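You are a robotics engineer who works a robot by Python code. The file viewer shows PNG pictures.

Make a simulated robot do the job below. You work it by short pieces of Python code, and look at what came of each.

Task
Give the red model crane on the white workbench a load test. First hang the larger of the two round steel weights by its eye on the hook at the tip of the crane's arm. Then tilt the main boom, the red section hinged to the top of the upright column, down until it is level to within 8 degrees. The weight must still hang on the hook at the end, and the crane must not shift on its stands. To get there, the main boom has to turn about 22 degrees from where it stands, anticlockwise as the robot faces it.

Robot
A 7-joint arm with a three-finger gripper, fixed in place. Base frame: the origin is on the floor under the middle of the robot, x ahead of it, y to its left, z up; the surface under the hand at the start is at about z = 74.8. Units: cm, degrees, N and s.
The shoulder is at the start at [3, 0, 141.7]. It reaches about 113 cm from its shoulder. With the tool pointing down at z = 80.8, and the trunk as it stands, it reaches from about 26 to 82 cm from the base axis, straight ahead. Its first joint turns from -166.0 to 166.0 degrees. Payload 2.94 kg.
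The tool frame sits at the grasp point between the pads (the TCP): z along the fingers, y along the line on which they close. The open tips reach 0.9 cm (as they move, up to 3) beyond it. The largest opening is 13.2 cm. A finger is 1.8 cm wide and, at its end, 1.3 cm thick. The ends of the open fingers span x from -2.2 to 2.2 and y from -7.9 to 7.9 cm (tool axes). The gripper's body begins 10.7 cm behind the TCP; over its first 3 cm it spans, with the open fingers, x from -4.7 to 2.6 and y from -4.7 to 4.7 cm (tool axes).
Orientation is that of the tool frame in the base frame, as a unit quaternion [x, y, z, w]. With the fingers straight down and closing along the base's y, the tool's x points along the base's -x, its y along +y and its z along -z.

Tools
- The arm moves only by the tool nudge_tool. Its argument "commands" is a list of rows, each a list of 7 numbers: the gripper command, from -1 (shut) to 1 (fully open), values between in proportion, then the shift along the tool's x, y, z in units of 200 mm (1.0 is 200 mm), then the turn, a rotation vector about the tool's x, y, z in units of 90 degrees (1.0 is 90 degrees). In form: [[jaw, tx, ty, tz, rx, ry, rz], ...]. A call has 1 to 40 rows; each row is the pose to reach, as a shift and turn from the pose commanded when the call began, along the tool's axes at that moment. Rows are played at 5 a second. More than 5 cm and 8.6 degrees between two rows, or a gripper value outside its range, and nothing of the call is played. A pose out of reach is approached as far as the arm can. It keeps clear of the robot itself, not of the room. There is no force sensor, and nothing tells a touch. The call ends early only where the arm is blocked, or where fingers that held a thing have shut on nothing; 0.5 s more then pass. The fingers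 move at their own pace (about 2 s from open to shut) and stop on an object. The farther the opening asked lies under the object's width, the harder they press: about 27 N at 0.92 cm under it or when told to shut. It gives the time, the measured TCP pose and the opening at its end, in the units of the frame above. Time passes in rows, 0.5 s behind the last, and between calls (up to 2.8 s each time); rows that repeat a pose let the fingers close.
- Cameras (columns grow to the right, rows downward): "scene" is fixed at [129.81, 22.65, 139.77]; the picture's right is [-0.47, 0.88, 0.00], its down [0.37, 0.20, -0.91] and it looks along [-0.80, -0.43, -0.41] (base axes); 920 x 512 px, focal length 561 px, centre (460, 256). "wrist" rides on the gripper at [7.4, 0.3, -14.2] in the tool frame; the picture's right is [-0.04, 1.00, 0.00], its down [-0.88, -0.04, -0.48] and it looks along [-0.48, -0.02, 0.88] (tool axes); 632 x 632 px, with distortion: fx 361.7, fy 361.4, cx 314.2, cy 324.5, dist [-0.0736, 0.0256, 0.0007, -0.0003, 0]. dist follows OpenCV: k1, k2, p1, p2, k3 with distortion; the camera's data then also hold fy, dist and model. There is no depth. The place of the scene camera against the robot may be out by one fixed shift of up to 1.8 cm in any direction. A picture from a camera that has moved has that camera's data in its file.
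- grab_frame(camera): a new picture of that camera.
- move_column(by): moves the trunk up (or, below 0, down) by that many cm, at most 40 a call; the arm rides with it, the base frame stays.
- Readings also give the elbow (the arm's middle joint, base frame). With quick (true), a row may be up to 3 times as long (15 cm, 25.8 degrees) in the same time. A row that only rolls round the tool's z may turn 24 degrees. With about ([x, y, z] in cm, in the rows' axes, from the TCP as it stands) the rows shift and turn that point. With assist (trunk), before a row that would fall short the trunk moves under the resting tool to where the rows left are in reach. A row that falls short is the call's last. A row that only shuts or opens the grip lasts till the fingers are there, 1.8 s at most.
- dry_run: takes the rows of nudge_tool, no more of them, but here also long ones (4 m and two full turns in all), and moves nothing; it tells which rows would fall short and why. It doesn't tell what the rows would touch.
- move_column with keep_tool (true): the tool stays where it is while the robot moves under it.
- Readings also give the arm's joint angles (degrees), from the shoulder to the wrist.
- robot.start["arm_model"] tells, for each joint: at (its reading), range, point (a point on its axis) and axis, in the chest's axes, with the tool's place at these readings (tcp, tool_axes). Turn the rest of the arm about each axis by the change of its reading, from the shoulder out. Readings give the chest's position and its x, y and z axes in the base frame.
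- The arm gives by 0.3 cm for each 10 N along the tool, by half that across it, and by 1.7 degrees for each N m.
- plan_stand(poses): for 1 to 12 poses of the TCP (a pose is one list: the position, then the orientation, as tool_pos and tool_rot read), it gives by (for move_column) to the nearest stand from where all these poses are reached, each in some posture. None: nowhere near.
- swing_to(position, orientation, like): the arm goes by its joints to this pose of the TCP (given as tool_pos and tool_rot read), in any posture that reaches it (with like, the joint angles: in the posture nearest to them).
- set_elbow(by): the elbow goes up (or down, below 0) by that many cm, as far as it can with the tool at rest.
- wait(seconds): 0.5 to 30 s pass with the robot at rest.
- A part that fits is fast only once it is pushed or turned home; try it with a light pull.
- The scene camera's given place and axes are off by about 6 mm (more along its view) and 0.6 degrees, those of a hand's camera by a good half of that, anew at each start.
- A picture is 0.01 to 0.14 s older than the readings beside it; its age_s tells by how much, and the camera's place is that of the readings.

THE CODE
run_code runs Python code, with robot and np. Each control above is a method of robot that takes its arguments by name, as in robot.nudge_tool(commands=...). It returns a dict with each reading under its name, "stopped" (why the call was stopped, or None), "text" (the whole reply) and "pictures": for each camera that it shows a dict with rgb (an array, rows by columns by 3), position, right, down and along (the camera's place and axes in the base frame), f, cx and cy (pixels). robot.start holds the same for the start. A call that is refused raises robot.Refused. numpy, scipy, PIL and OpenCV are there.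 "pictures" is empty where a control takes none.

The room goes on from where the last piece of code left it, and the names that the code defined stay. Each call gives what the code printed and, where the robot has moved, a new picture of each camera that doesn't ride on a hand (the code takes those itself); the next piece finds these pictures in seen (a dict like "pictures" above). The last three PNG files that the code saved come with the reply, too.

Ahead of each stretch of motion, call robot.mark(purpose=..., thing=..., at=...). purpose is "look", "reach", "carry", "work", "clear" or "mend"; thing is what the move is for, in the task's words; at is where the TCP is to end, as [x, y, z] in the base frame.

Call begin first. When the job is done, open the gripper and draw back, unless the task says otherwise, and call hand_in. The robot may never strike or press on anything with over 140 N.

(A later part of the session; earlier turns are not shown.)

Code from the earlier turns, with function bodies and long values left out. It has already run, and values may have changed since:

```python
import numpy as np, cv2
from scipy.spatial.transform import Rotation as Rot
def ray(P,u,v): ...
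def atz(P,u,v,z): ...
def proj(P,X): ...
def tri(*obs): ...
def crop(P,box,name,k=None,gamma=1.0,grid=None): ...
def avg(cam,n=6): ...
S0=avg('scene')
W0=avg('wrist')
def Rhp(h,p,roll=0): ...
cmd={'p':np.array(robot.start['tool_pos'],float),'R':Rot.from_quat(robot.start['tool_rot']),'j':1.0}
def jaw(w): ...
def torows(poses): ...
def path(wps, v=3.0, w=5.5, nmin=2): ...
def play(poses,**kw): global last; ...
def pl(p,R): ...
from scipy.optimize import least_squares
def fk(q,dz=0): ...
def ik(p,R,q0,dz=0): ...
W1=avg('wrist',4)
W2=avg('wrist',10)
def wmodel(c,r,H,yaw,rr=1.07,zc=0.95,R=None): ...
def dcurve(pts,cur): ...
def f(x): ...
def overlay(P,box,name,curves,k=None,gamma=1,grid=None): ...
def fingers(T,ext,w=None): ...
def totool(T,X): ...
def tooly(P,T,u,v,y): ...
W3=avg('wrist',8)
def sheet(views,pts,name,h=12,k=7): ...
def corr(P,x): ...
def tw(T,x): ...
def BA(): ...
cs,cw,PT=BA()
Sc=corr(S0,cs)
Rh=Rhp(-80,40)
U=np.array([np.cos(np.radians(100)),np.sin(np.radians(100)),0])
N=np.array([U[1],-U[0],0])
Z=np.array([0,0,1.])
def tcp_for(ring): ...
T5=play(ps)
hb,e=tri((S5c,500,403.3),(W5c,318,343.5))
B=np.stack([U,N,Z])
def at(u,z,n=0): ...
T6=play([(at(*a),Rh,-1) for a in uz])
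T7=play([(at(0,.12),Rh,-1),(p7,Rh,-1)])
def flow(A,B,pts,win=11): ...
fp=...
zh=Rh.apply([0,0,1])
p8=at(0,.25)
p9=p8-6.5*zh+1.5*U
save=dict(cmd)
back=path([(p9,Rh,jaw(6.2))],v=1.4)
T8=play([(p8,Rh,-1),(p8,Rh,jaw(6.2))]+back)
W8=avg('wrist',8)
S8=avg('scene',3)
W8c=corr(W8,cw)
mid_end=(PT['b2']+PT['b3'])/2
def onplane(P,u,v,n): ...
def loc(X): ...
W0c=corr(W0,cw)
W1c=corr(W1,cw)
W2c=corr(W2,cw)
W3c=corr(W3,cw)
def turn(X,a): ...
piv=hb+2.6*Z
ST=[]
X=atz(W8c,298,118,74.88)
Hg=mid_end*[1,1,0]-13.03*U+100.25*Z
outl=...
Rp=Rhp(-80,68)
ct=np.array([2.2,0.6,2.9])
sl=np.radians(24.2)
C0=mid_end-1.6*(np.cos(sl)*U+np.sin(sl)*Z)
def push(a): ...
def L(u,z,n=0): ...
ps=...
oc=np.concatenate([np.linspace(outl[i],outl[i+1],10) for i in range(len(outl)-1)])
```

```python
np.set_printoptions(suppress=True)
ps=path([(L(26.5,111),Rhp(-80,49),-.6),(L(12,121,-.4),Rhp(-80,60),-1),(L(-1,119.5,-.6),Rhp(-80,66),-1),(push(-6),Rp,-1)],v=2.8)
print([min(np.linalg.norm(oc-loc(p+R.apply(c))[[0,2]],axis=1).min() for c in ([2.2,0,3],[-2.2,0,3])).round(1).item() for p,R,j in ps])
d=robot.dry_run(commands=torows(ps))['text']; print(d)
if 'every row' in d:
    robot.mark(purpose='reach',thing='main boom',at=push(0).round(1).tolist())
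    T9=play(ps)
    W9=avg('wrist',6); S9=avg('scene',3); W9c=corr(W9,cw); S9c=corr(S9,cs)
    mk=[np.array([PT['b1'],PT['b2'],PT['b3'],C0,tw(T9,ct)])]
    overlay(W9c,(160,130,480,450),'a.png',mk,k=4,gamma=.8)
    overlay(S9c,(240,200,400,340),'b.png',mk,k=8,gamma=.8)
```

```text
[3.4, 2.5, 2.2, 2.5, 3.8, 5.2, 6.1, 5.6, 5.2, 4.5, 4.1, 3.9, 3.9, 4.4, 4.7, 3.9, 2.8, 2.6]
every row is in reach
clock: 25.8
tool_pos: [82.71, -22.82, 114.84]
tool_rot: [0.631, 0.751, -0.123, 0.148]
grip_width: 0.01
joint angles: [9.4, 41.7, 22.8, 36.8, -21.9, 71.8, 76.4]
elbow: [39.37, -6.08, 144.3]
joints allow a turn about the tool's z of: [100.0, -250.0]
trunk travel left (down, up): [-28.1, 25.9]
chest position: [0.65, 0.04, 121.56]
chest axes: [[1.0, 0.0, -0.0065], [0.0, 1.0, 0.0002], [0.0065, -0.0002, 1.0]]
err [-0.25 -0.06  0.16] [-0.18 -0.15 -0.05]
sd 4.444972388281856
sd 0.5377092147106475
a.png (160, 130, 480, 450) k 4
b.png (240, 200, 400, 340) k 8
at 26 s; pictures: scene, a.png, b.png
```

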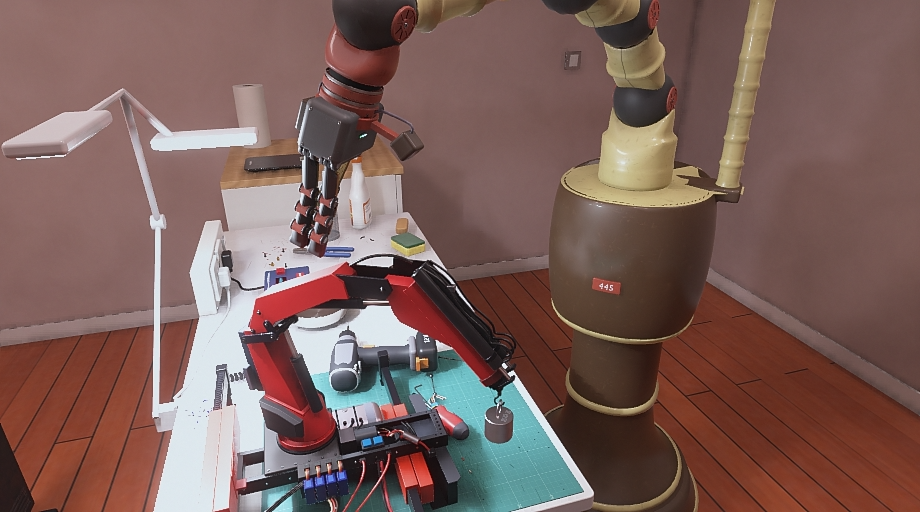

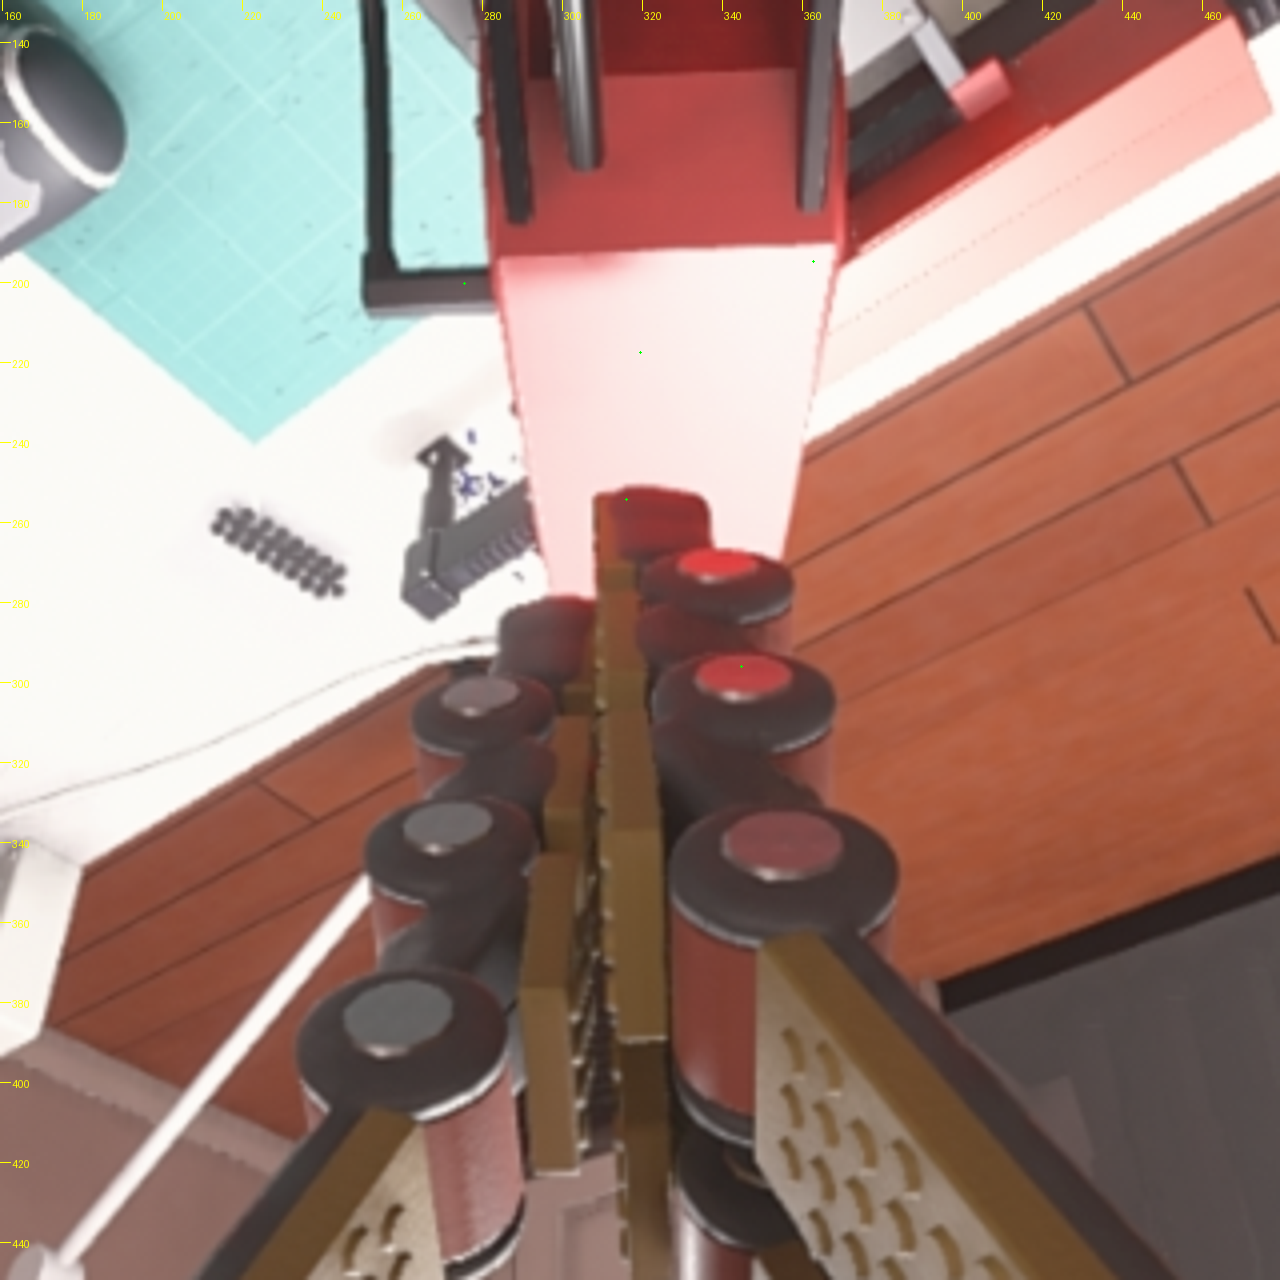

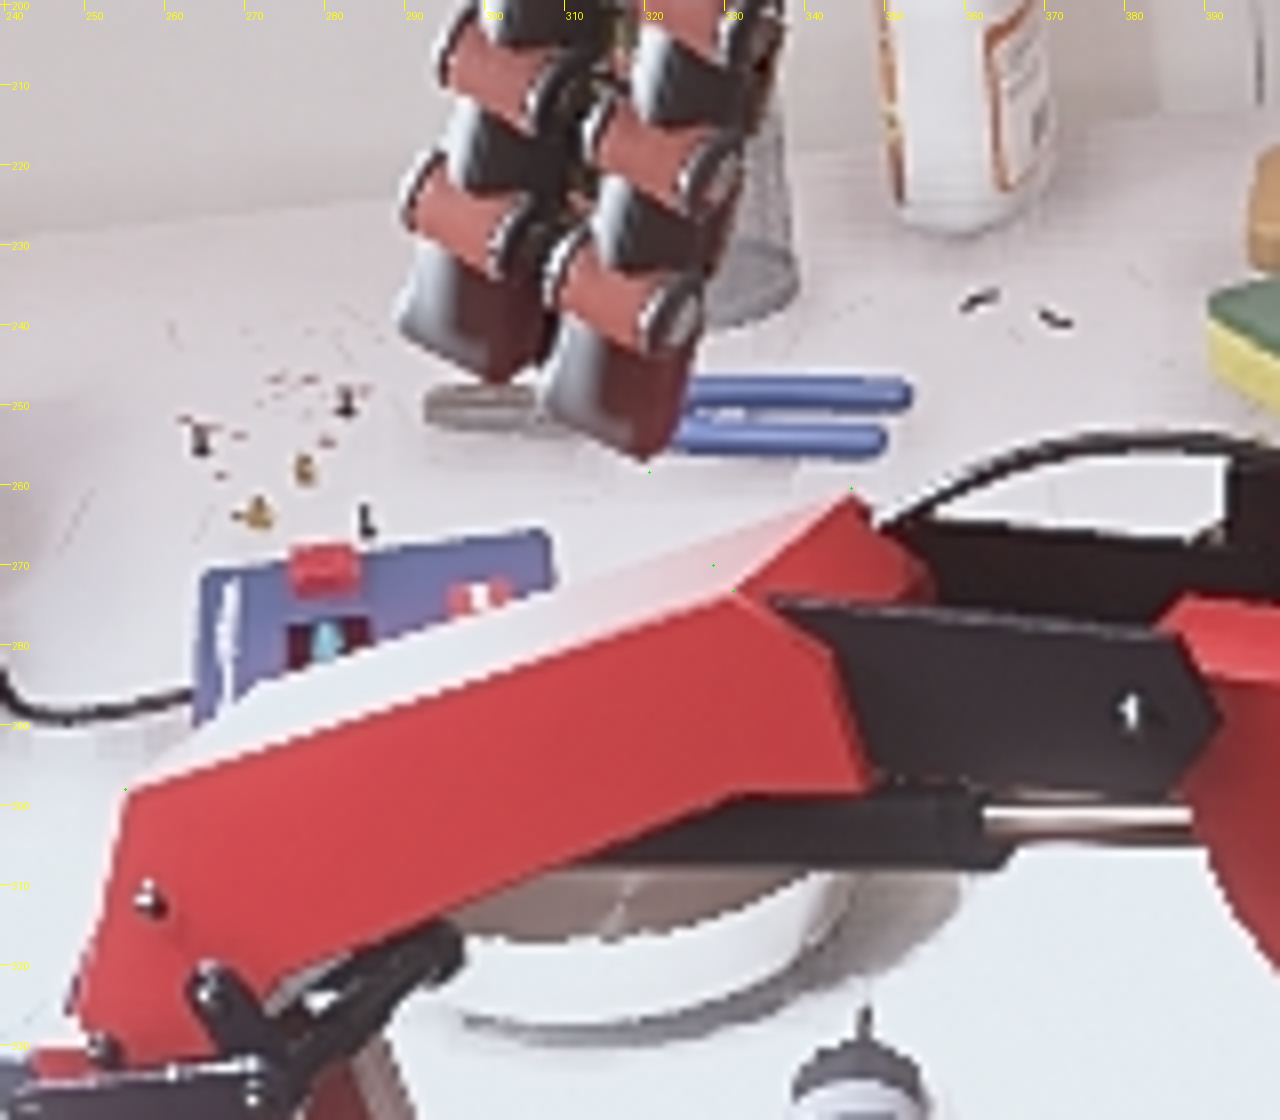

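```python
off=0.5*N+0.1*U
robot.mark(purpose='work',thing='main boom, tilt down to level',at=(push(24)+off).round(1).tolist())
A=[-4.8,-3.2,-1.7,-.4,.8,2,3.2,4.4,5.6,6.8,8,9.2,10.3,11.2,11.8,12]
ps=[(push(a)+off*min(1,(i+1)/3),Rp,-1) for i,a in enumerate(A)]
T10=play(ps)
def check(T):
    W=avg('wrist',4); S=avg('scene',3)
    for k in ('coltop','base','valves','stand','outr'): print(k,flow(S0,S,[fp[k]])[0])
    crop(S,(230,220,410,360),'a.png',k=8,gamma=.8,grid=10)
    crop(S,(420,370,550,512),'b.png',k=8,gamma=.8)
    crop(W,(0,0,632,632),'c.png',k=1)
    return corr(W,cw),corr(S,cs)
W10,S10=check(T10)
for a in range(4,13): print(a,proj(Sc,[turn(onplane(Sc,380.5,287.5,1.9),a),turn(PT['b2'],a),turn(onplane(Sc,482,379,1.2),a)]).round(1).tolist())
```

```text
clock: 29.3
tool_pos: [83.24, -20.45, 113.34]
tool_rot: [0.634, 0.747, -0.122, 0.163]
grip_width: 0.01
joint angles: [7.2, 41.7, 24.1, 37.5, -23.5, 69.5, 80.3]
elbow: [39.74, -4.73, 143.85]
joints allow a turn about the tool's z of: [90.0, -250.0]
trunk travel left (down, up): [-28.1, 25.9]
chest position: [0.31, -0.41, 121.65]
chest axes: [[1.0, -0.0002, -0.0026], [0.0002, 1.0, 0.0024], [0.0026, -0.0024, 1.0]]
err [ 0.31 -0.69  2.44] [-1.18 -1.62 -0.37]
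sd 2.623171394414605
sd 0.5374369244795255
coltop [ 0.75 -0.27]
base [ 0.53 -0.01]
valves [0.42 0.28]
stand [ 0.44 -0.06]
outr [-0.28 -2.84]
a.png (230, 220, 410, 360) k 8
b.png (420, 370, 550, 512) k 8
c.png (0, 0, 632, 632) k 1
4 [[386.0, 298.7], [337.1, 281.2], [480.5, 393.7]]
5 [[387.3, 301.5], [338.5, 283.2], [479.9, 397.3]]
6 [[388.5, 304.3], [339.9, 285.1], [479.3, 400.8]]
7 [[389.6, 307.1], [341.2, 287.1], [478.6, 404.2]]
8 [[390.7, 309.9], [342.6, 289.2], [477.8, 407.7]]
9 [[391.8, 312.7], [343.8, 291.2], [477.0, 411.0]]
10 [[392.8, 315.4], [345.1, 293.2], [476.1, 414.3]]
11 [[393.7, 318.2], [346.3, 295.3], [475.1, 417.6]]
12 [[394.6, 321.0], [347.4, 297.3], [474.0, 420.8]]
at 29 s; pictures: scene, a.png, b.png, c.png
```

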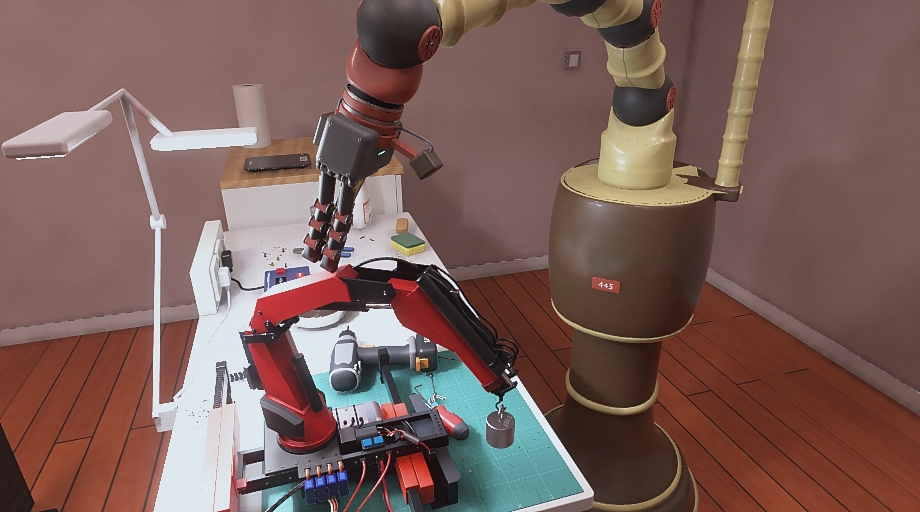

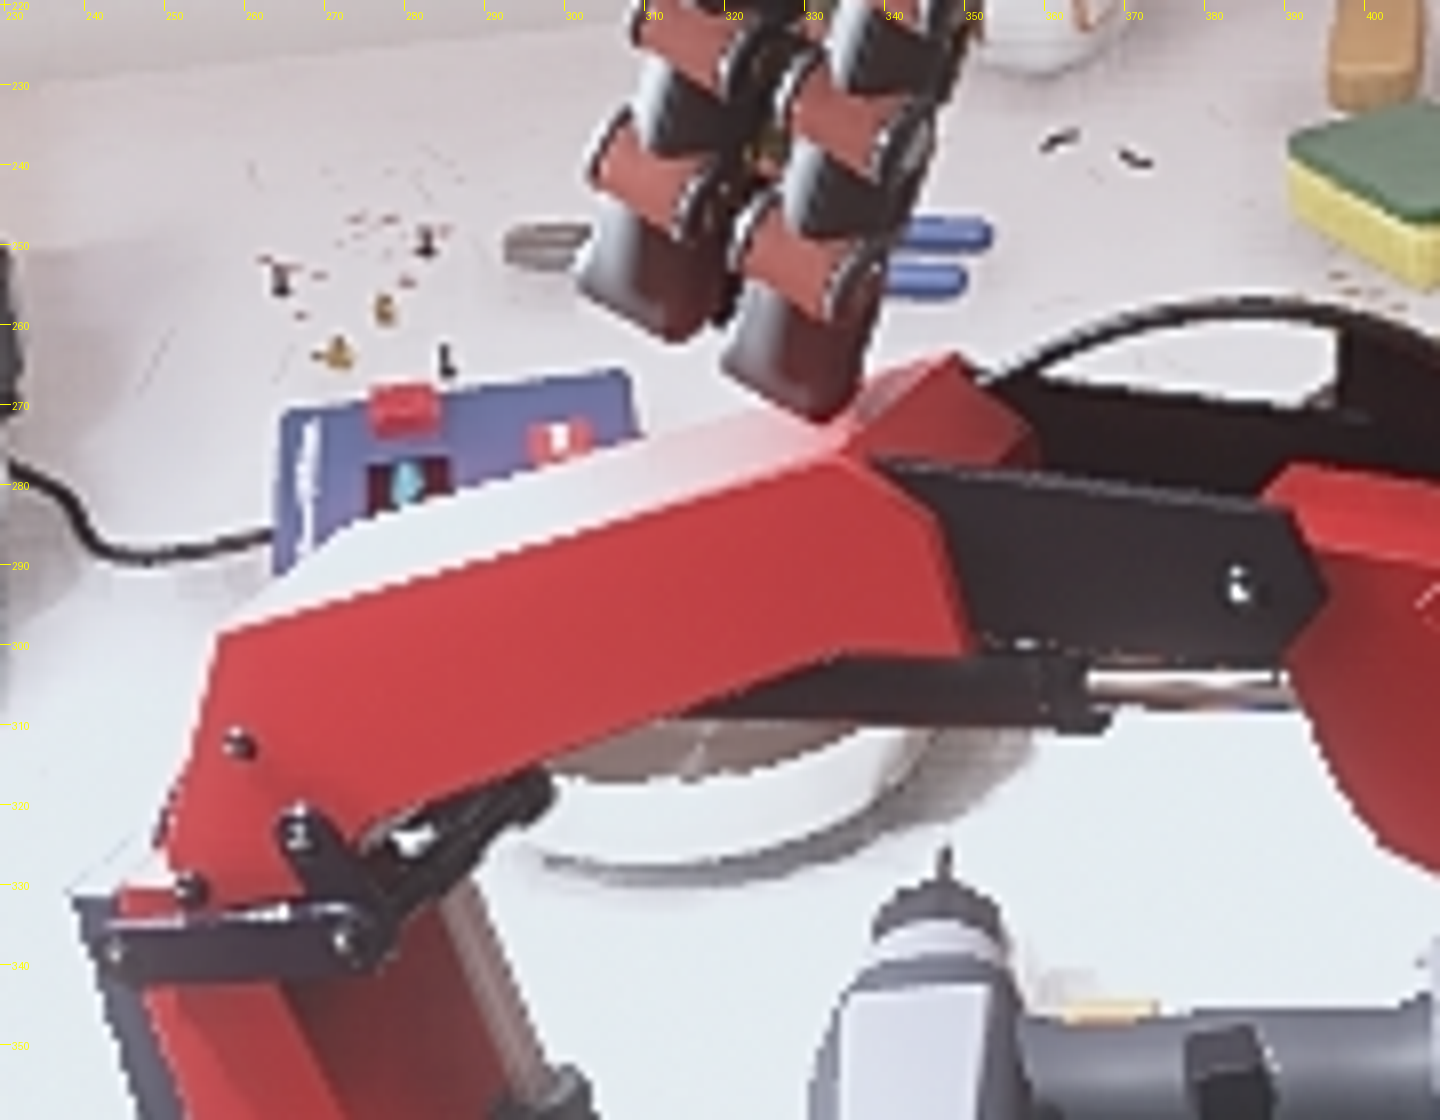

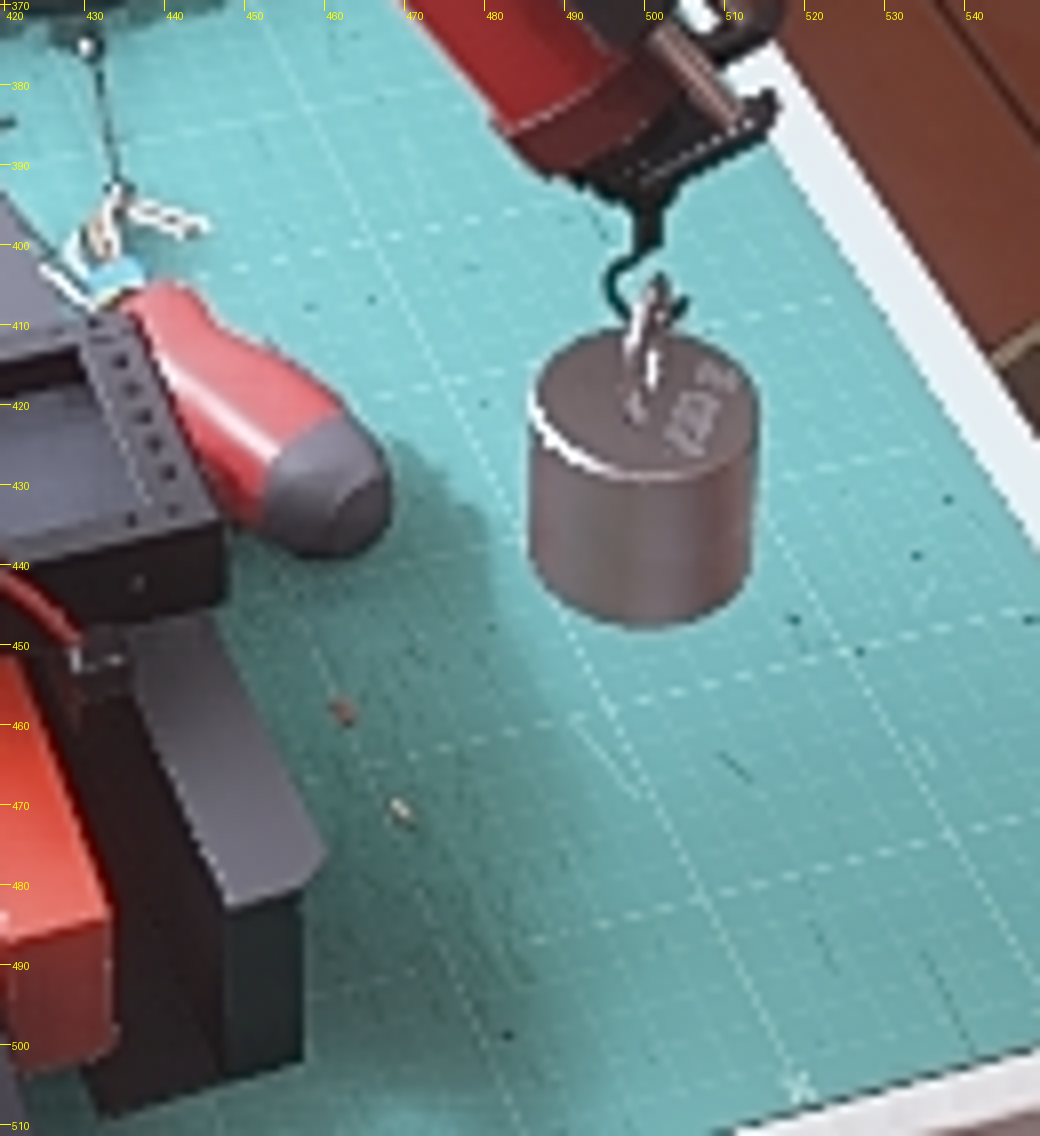

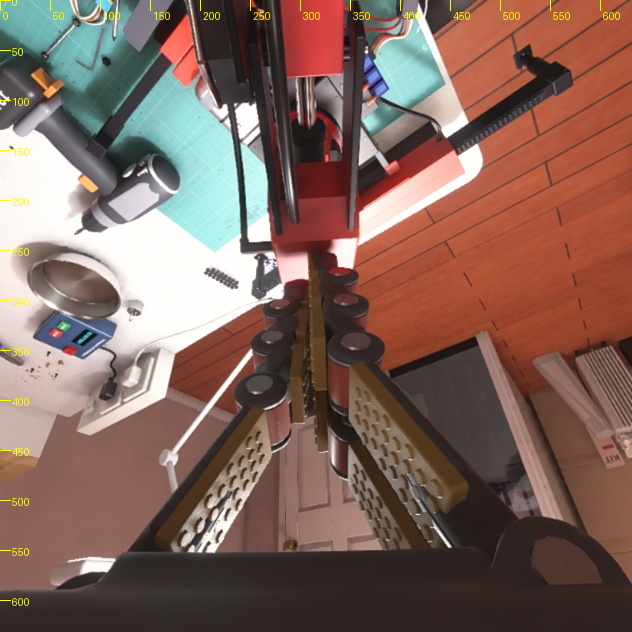

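```python
S10=corr(avg('scene',6),cs)
fp2=dict(fp); fp2.update({'matcorner':(583,491),'m0':(548,447),'m3':(519,447),'s5':(462,459),'sponge':(407,250),'pliers':(350,251),'switch':(572,60),'outr_end':(222,366),'outr2':(382,353),'rearbox':(234,406),'plate':(266,474),'redbox':(431,483),'chassis':(446,436),'standfoot':(432,507),'screwdr':(462,432),'lamp':(158,222),'colbase':(280,440)})
for k,a,b in zip(fp2,flow(S0,S9,list(fp2.values()),15),flow(S9,S10,list(fp2.values()),15)): print(k,a,b)
d=np.clip(128+2*(S10['rgb'].astype(float)-S9['rgb']),0,255).astype(np.uint8)
crop(d,(150,200,620,512),'a.png',k=3)
crop(W9,(0,0,632,400),'b.png',k=2,gamma=.7); crop(avg('wrist',8),(0,0,632,400),'c.png',k=2,gamma=.7)
for T in (T5,T6,T7,T8,T9,T10): print(T['joint angles'],T['chest position'],T['chest axes'][2])
```

```text
sd 0.663102981832568
jibtip [-0.18  1.1 ] [1.86 5.47]
bracket [0.22 1.21] [2.89 5.33]
shank [-0.49  1.27] [1.66 5.47]
knuckle [0.18 0.86] [3.37 4.99]
boomend [0.05 0.52] [1.29 2.24]
boomroot [0.1 0.1] [1.31 0.48]
coltop [ 0.02 -0.07] [ 0.7  -0.21]
base [-0.03  0.03] [ 0.54 -0.08]
valves [-0.05  0.05] [0.49 0.31]
stand [-0.03  0.02] [ 0.41 -0.03]
drill [-0.24 -0.12] [-0.11 -0.03]
outr [ 0.03 -0.02] [-0.24 -2.81]
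matcorner [-0.37 -0.2 ] [0.06 0.03]
m0 [14.6 22. ] [1.98 2.97]
m3 [29.17  0.22] [1.78 3.22]
s5 [ 0.03 -0.01] [0.04 0.03]
sponge [-0.47  0.15] [4.74 3.77]
pliers [-0.14  0.  ] [ 0.02 -0.05]
switch [ 0.02 -0.01] [-0.02  0.  ]
outr_end [ 0.02 -0.01] [-0.21 -2.84]
outr2 [ 0.02 -0.06] [ 0.39 -0.16]
rearbox [0.03 0.01] [-0.13 -1.8 ]
plate [-0.02  0.01] [ 0.14 -0.35]
redbox [-0.05  0.  ] [0.38 0.72]
chassis [-0.02 -0.01] [0.47 0.28]
standfoot [0.15 0.15] [0.2  0.18]
screwdr [-0.02 -0.02] [0.01 0.02]
lamp [-0.04 -0.03] [-0.01  0.01]
colbase [-0.02 -0.03] [ 0.6  -0.29]
a.png (150, 200, 620, 512) k 3
b.png (0, 0, 632, 400) k 2
sd 5.741043540186279
c.png (0, 0, 632, 400) k 2
[-20.0, 49.9, 37.5, 38.2, -51.8, 74.7, 124.2] [0.93, 0.35, 121.57] [0.007, 0.0028, 1.0]
[-17.6, 49.8, 38.0, 38.6, -53.2, 72.6, 123.6] [0.91, 0.32, 121.58] [0.0068, 0.0025, 1.0]
[-17.7, 50.7, 37.6, 37.9, -53.3, 72.9, 123.6] [0.66, 0.33, 121.61] [0.0052, 0.0024, 1.0]
[-22.3, 48.3, 36.1, 38.5, -50.2, 77.5, 123.4] [0.87, 0.39, 121.57] [0.0064, 0.003, 1.0]
[9.4, 41.7, 22.8, 36.8, -21.9, 71.8, 76.4] [0.65, 0.04, 121.56] [0.0065, -0.0002, 1.0]
[7.2, 41.7, 24.1, 37.5, -23.5, 69.5, 80.3] [0.31, -0.41, 121.65] [0.0026, -0.0024, 1.0]
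at 29 s; pictures: a.png, b.png, c.png
```

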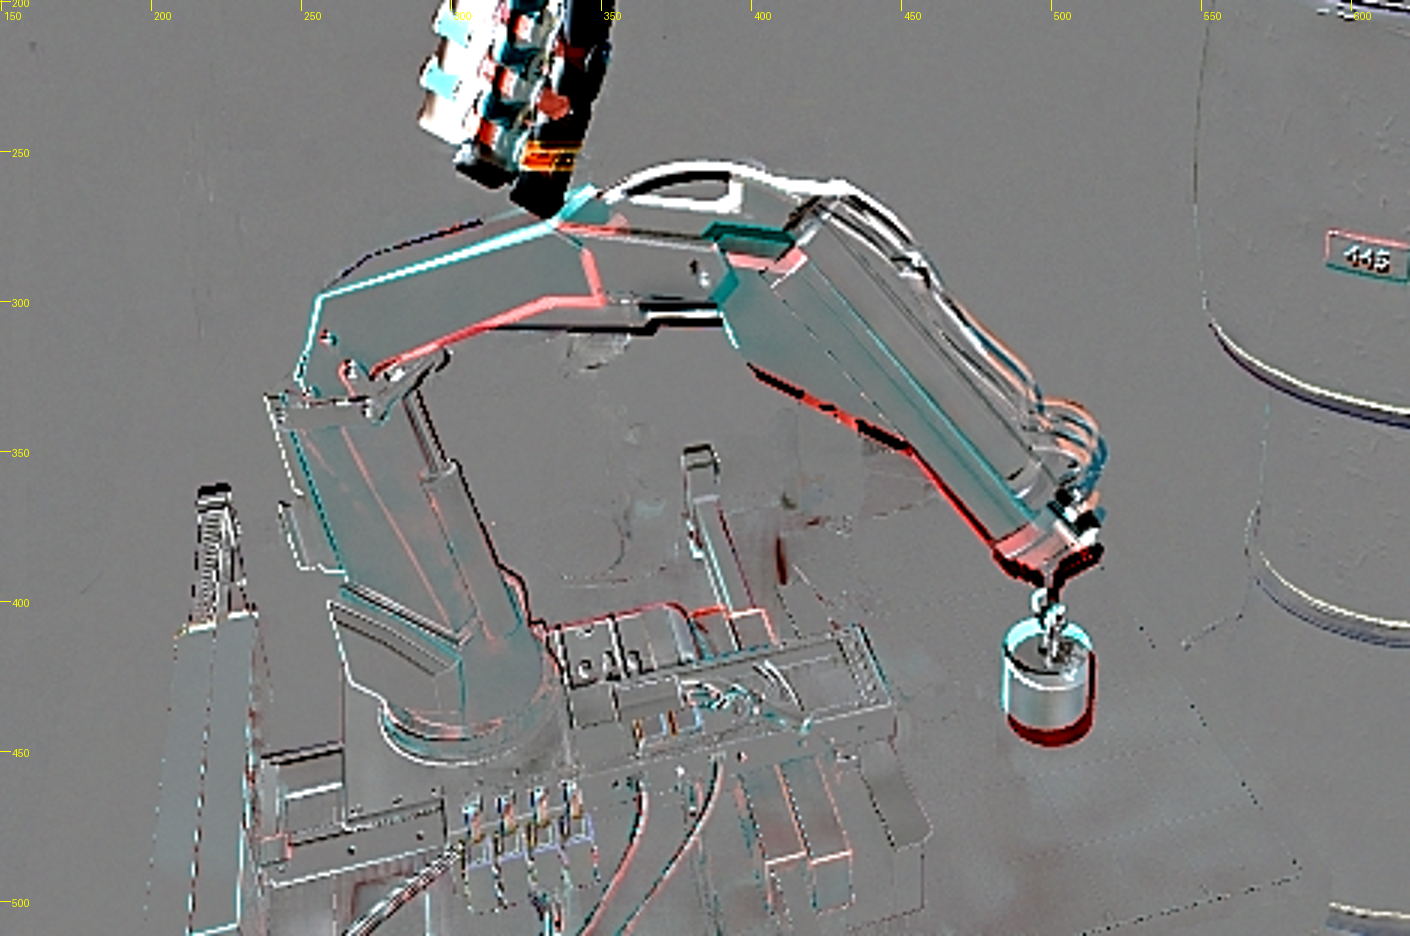

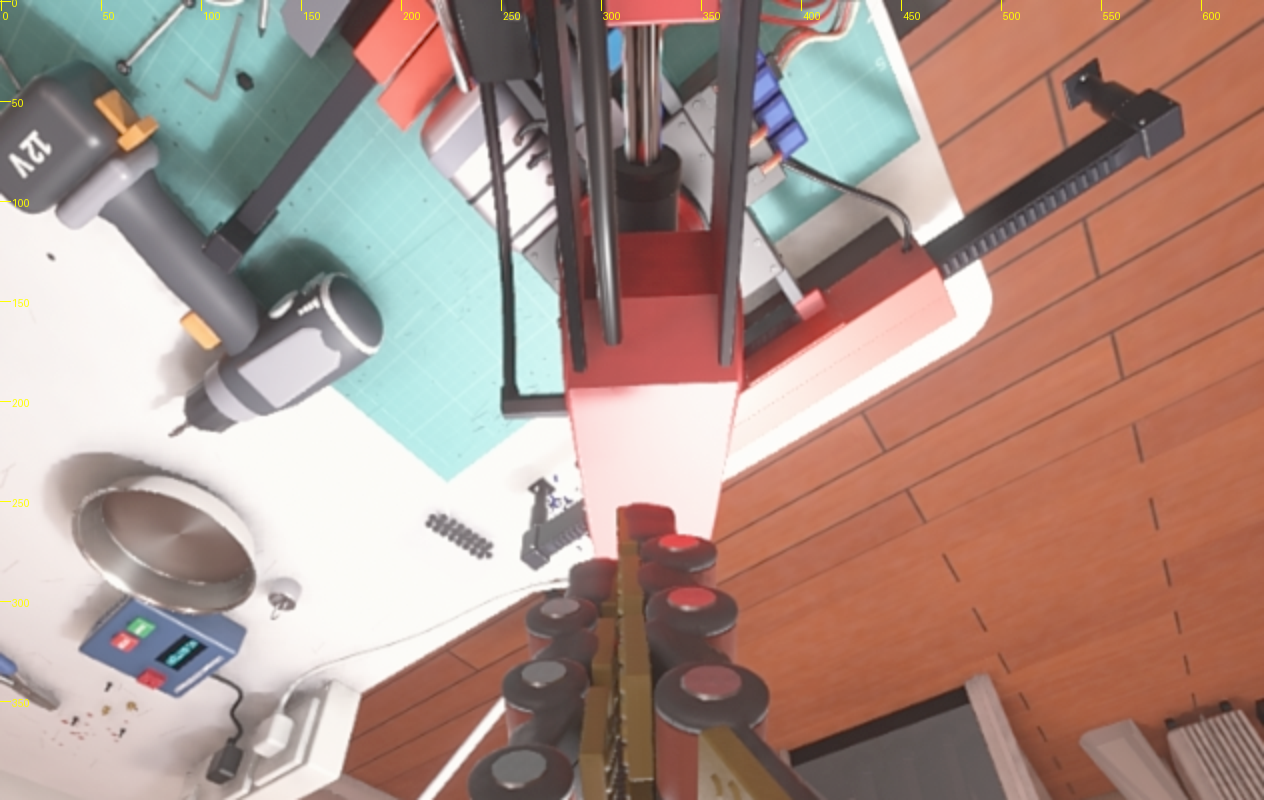

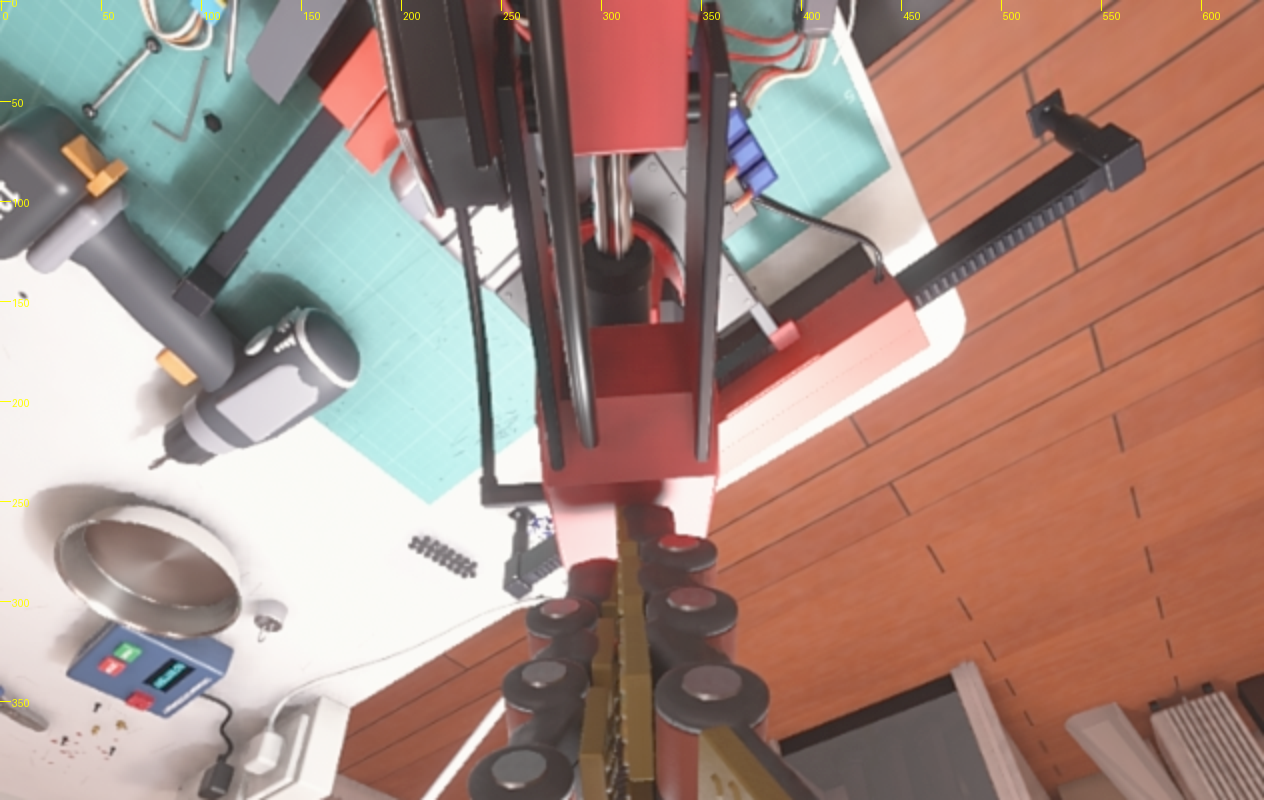

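```python
W10=corr(avg('wrist',8),cw)
print('rear stand',atz(W9c,444,108,74.8),atz(W0c,268,345,74.8),atz(W8c,420,226,74.8),'front',atz(W8c,298,118,74.88),atz(W8c,322,138,74.88),atz(W0c,360,253,74.88))
print('col centre',loc(onplane(Sc,306,432,0)),onplane(Sc,306,432,0))
basep=[((222,366),81),((382,353),81.5),((234,406),82),((266,474),81.5),((431,483),81.3),((446,436),81.5),((432,507),74.9),((372,441),82.8),((325,485),80.5),((452,478),79.6),((407,486),81.3),((240,484),82),((430,410),81.5)]
colp=[((242,336),2.2),((252.3,330.3),2.0),((260,400),2.5),((302,423),2.8),((292,358),.5)]
boomp=[((258,312),2),((256,299),1.9),((380.5,288),1.9),((348,298),1.9),((391,289),1.7)]
jibp=[((484,379),1.2),((512,376),1.0),((414,281),1.2),((399,321),1.1)]
X=[atz(Sc,*uv,z) for uv,z in basep]+[onplane(Sc,*uv,n) for uv,n in colp+boomp+jibp]; X=np.array(X)
lev=np.array([0]*len(basep)+[1]*len(colp)+[2]*len(boomp)+[3]*len(jibp)); UV=[uv for uv,_ in basep+colp+boomp+jibp]
CC=onplane(Sc,306,432,0); KN=onplane(Sc,380.5,287.5,1.9)-1.9*N; O=np.array([80,-20,74.9])
def cmodel(x):
    Y=X.copy()
    m=lev>=3; Y[m]=KN+Rot.from_rotvec(-N*x[8],degrees=True).apply(Y[m]-KN)
    m=lev>=2; Y[m]=turn(Y[m],x[7])
    m=lev>=1; Y[m]=CC+Rot.from_rotvec(Z*x[6],degrees=True).apply(Y[m]-CC)
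    return O+x[:3]+Rot.from_rotvec(x[3:6],degrees=True).apply(Y-O)
fl=flow(S9,S10,UV,13)
r=least_squares(lambda x:np.r_[(proj(Sc,cmodel(x))-proj(Sc,X)-fl).ravel()/.15,x[:3]/.3,x[8]/1],np.zeros(9),loss='soft_l1'); print(r.x.round(2)); print((r.fun*.15).round(1))
print(np.sqrt(np.diag(np.linalg.inv(r.jac.T@r.jac))).round(2))
```

```text
sd 3.4332869911315402
rear stand [101.06660388 -25.46837292  74.8       ] [ 87.19121036 -40.00399119  74.8       ] [101.31941303 -25.89631976  74.8       ] front [79.56414257 -5.02064522 74.88      ] [82.31658284 -7.54324608 74.88      ] [ 66.46010659 -19.44679238  74.88      ]
col centre [-8.4   0.   82.57] [ 84.39831587 -27.48780213  82.56973375]
[-0.05 -0.02  0.09 -0.79  0.43 -0.02  0.01  0.8  -0.41]
[-0.   0.2 -0.  -0.4  0.1  0.1  0.1 -0.1  0.1  0.1 -0.  -0.1 -0.1 -0.
 -0.1  0.1 -0.1 -0.3 -0.1  0.6  0.1  0.2 -0.   0.   0.2 -0.3 -0.1 -0.1
 -0.1 -0.1 -0.1  0.1  0.  -0.1  0.1  0.4  0.1  0.2  0.1 -0.2  0.  -0.9
  0.2  0.  -0.   0.5  0.4 -0.4 -0.5  0.4 -0.2  0.   0.1 -0.1 -0.  -0.
  0.  -0.1]
[0.02 0.02 0.02 0.06 0.05 0.03 0.09 0.08 0.2 ]
at 29 s; pictures: none, as the robot has not moved
```

```python
crop(S0,(360,240,460,310),'a.png',k=15,gamma=.5,grid=5)
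crop(W0,(405,400,500,465),'b.png',k=15,gamma=.55,grid=5)
crop(W10,(180,0,400,130),'c.png',k=6,gamma=.6,grid=10)
for nm,a,b in [('plate near -x',(386,273.5),(430.5,439)),('plate +x',(386,283.5),(432,448)),('plate far +x',(411.5,285),(461,445)),('cyl +x end',(419,266.5),(471,452)),]:
    Y,e=tri((Sc,*a),(W0c,*b)); print(nm,loc(Y),e)
```

```text
a.png (360, 240, 460, 310) k 15
b.png (405, 400, 500, 465) k 15
c.png (180, 0, 400, 130) k 6
plate near -x [  5.89  -0.76 110.25] [0.06, 0.06]
plate +x [  6.36   1.14 109.96] [0.41, 0.41]
plate far +x [  9.97   1.27 110.3 ] [0.14, 0.14]
cyl +x end [ 10.61   0.43 112.38] [0.18, 0.18]
at 29 s; pictures: a.png, b.png, c.png
```

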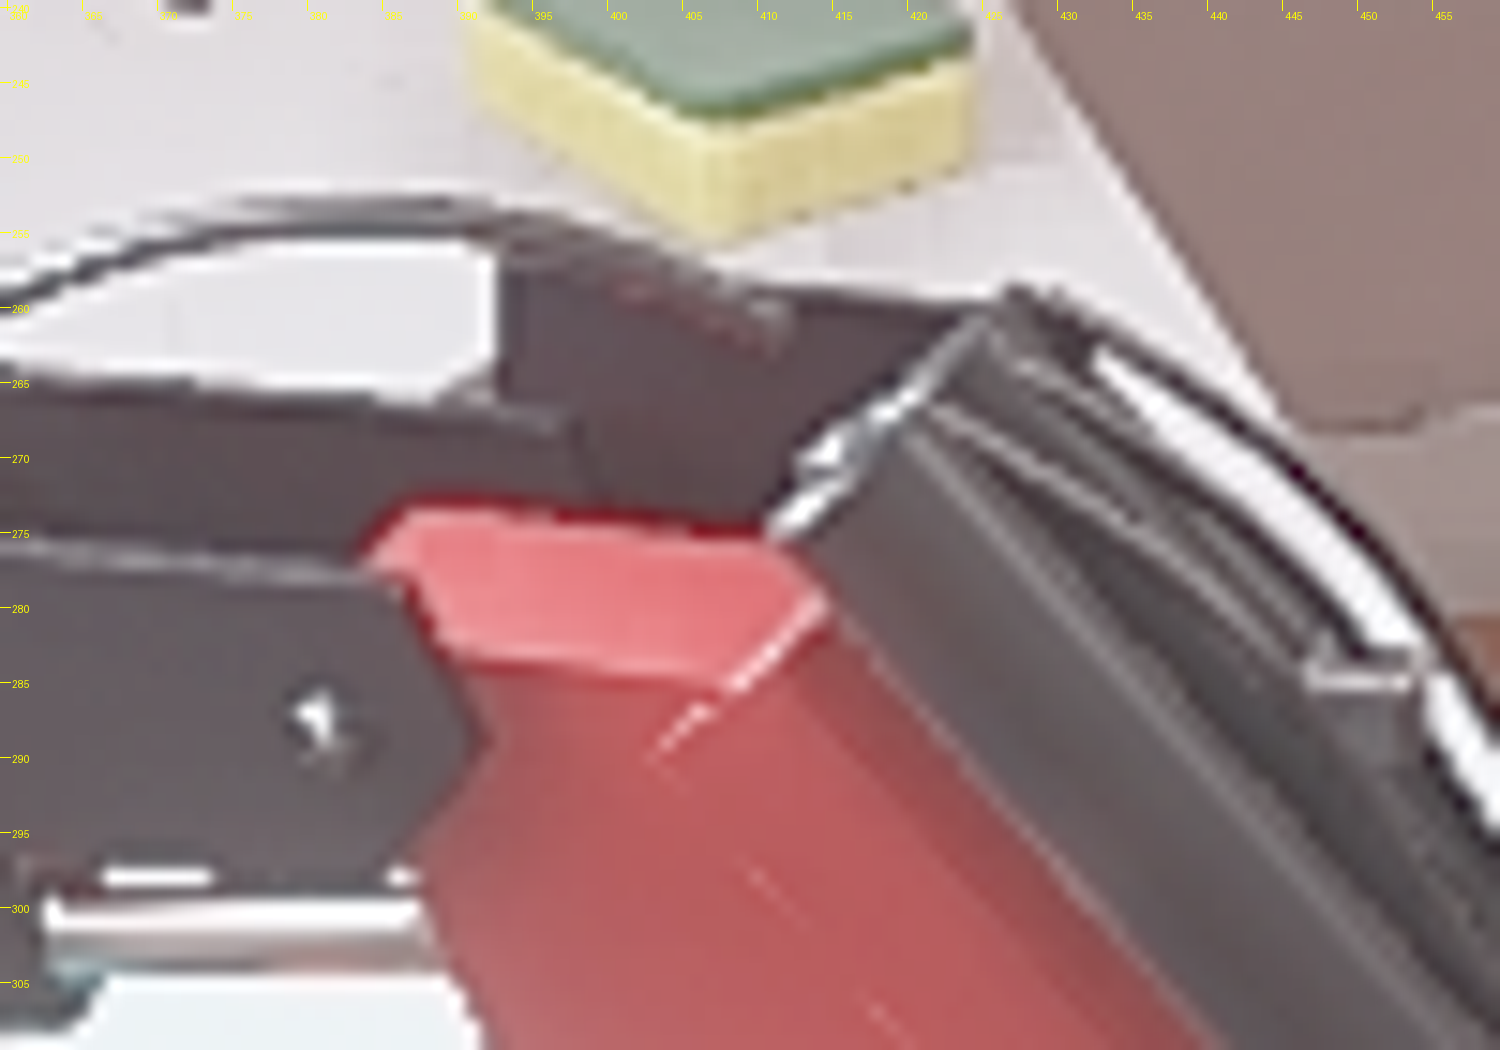

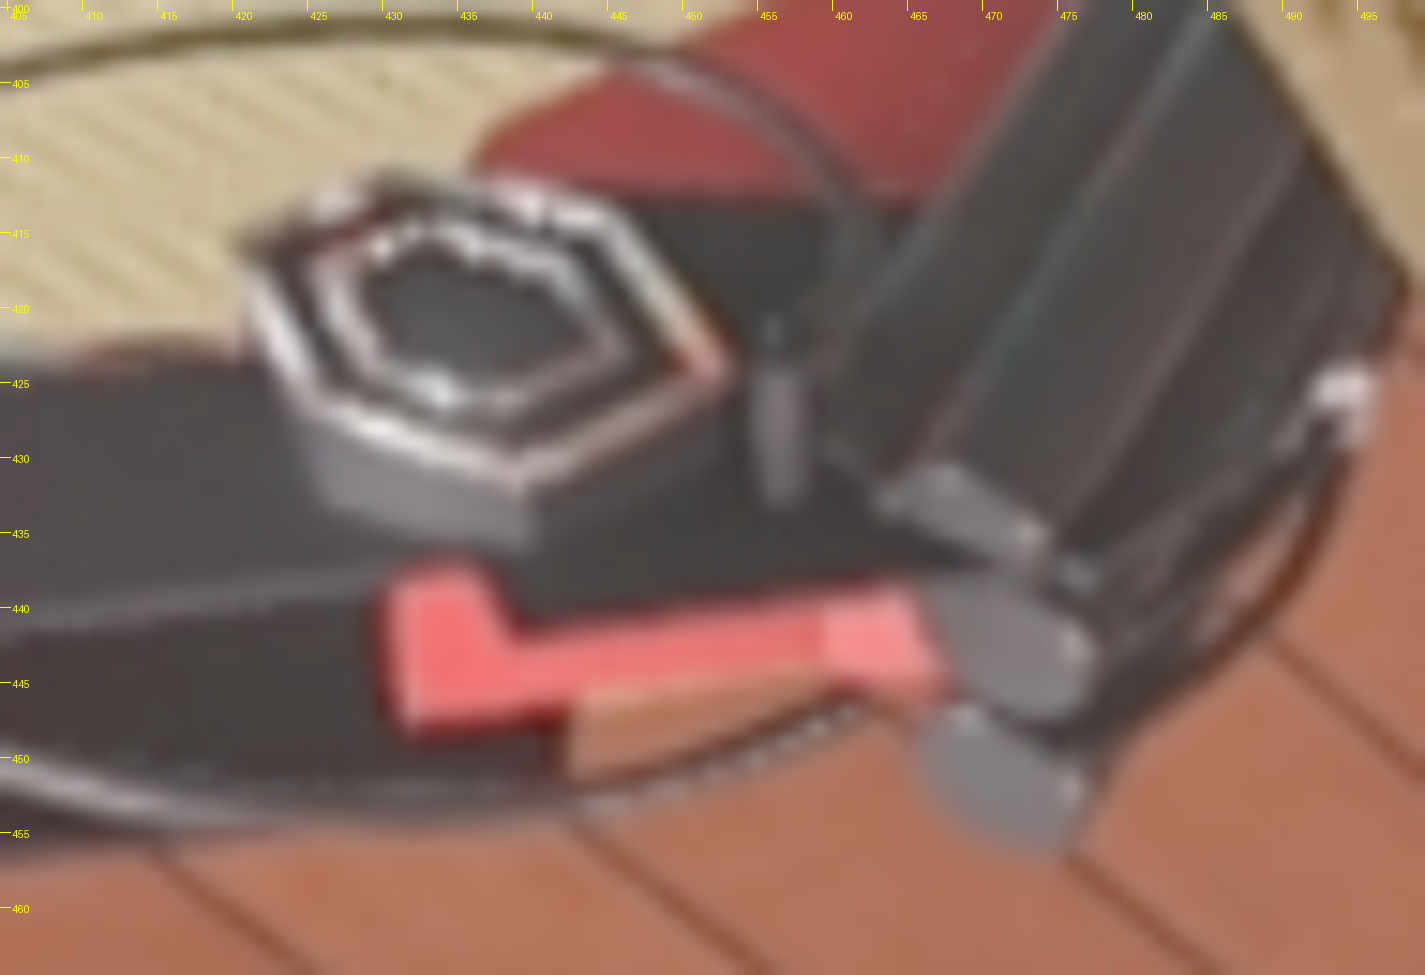

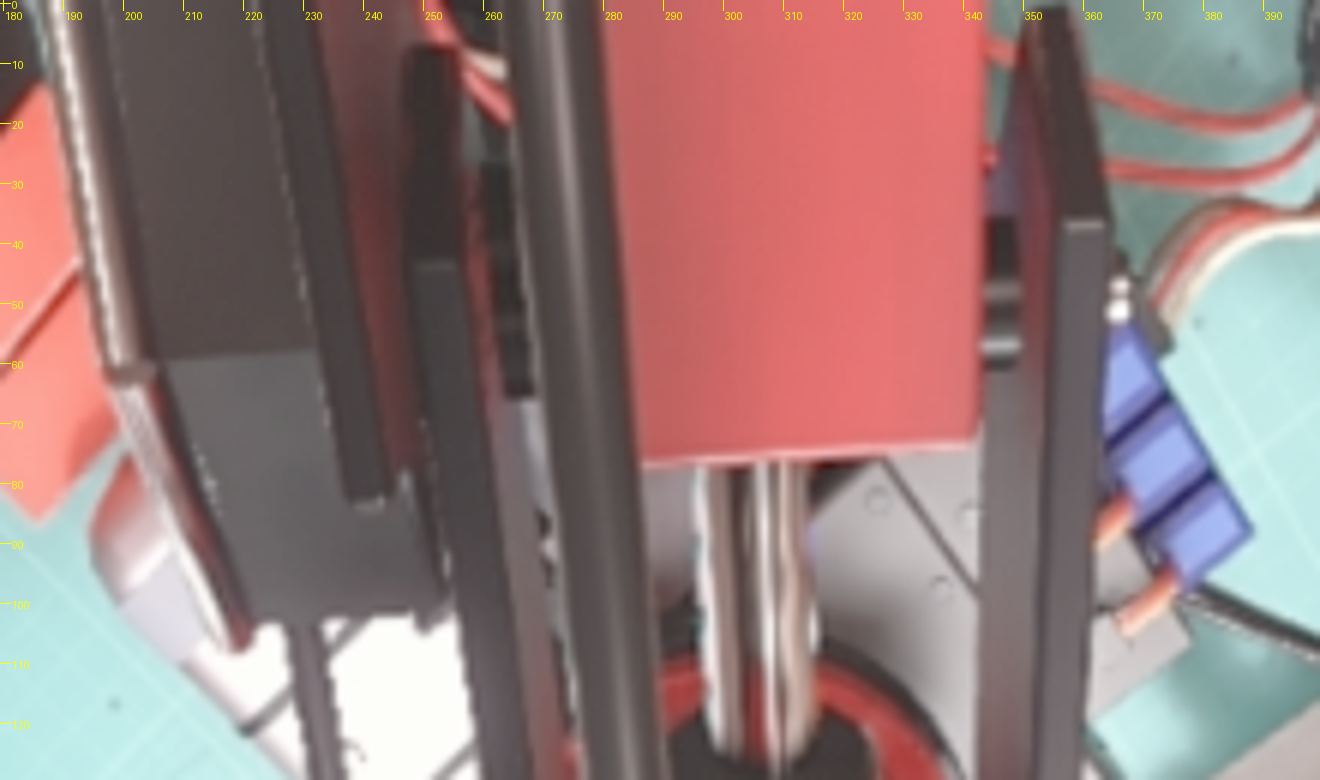

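```python
def fit(S,ref=S9,x0=None,verbose=True):
    fl=flow(ref,S,UV,13)
    r=least_squares(lambda x:np.r_[(proj(Sc,cmodel(x))-proj(Sc,X)-fl).ravel()/.15,x[:3]/.3,x[8]/1],np.zeros(9),loss='soft_l1'); print('shift,rock,slew,boom,knuckle',r.x.round(2)); return r.x
p11=cmd['p']-0.95*U-0.3*N
robot.mark(purpose='mend',thing='main boom: ease the sideways push so the crane settles',at=p11.round(1).tolist())
T11=play(path([(p11,Rp,-1)],v=0.17))
W11,S11=check(T11); fit(S11)
print(B@(np.array(T11['tool_pos'])-cmd['p']))
```

```text
clock: 30.6
tool_pos: [83.03, -21.17, 113.2]
tool_rot: [0.633, 0.749, -0.119, 0.158]
grip_width: 0.01
joint angles: [8.0, 42.1, 23.8, 37.4, -22.8, 69.6, 79.1]
elbow: [39.8, -5.04, 143.64]
joints allow a turn about the tool's z of: [90.0, -250.0]
trunk travel left (down, up): [-28.1, 25.9]
chest position: [0.28, -0.09, 121.65]
chest axes: [[1.0, 0.0003, -0.0016], [-0.0003, 1.0, 0.0009], [0.0016, -0.0009, 1.0]]
err [ 0.23 -0.42  2.3 ] [-0.55 -1.36 -0.16]
sd 1.9225231080967875
sd 0.5381236685918873
coltop [ 0.49 -0.03]
base [0.56 0.18]
valves [0.35 0.05]
stand [0.58 0.04]
outr [ 0.33 -0.06]
a.png (230, 220, 410, 360) k 8
b.png (420, 370, 550, 512) k 8
c.png (0, 0, 632, 632) k 1
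shift,rock,slew,boom,knuckle [-0.02  0.06 -0.01 -0.02  0.01 -0.04 -0.03  0.55 -0.17]
[-0.45547026  0.14954675  2.29699058]
at 31 s; pictures: scene, a.png, b.png, c.png
```

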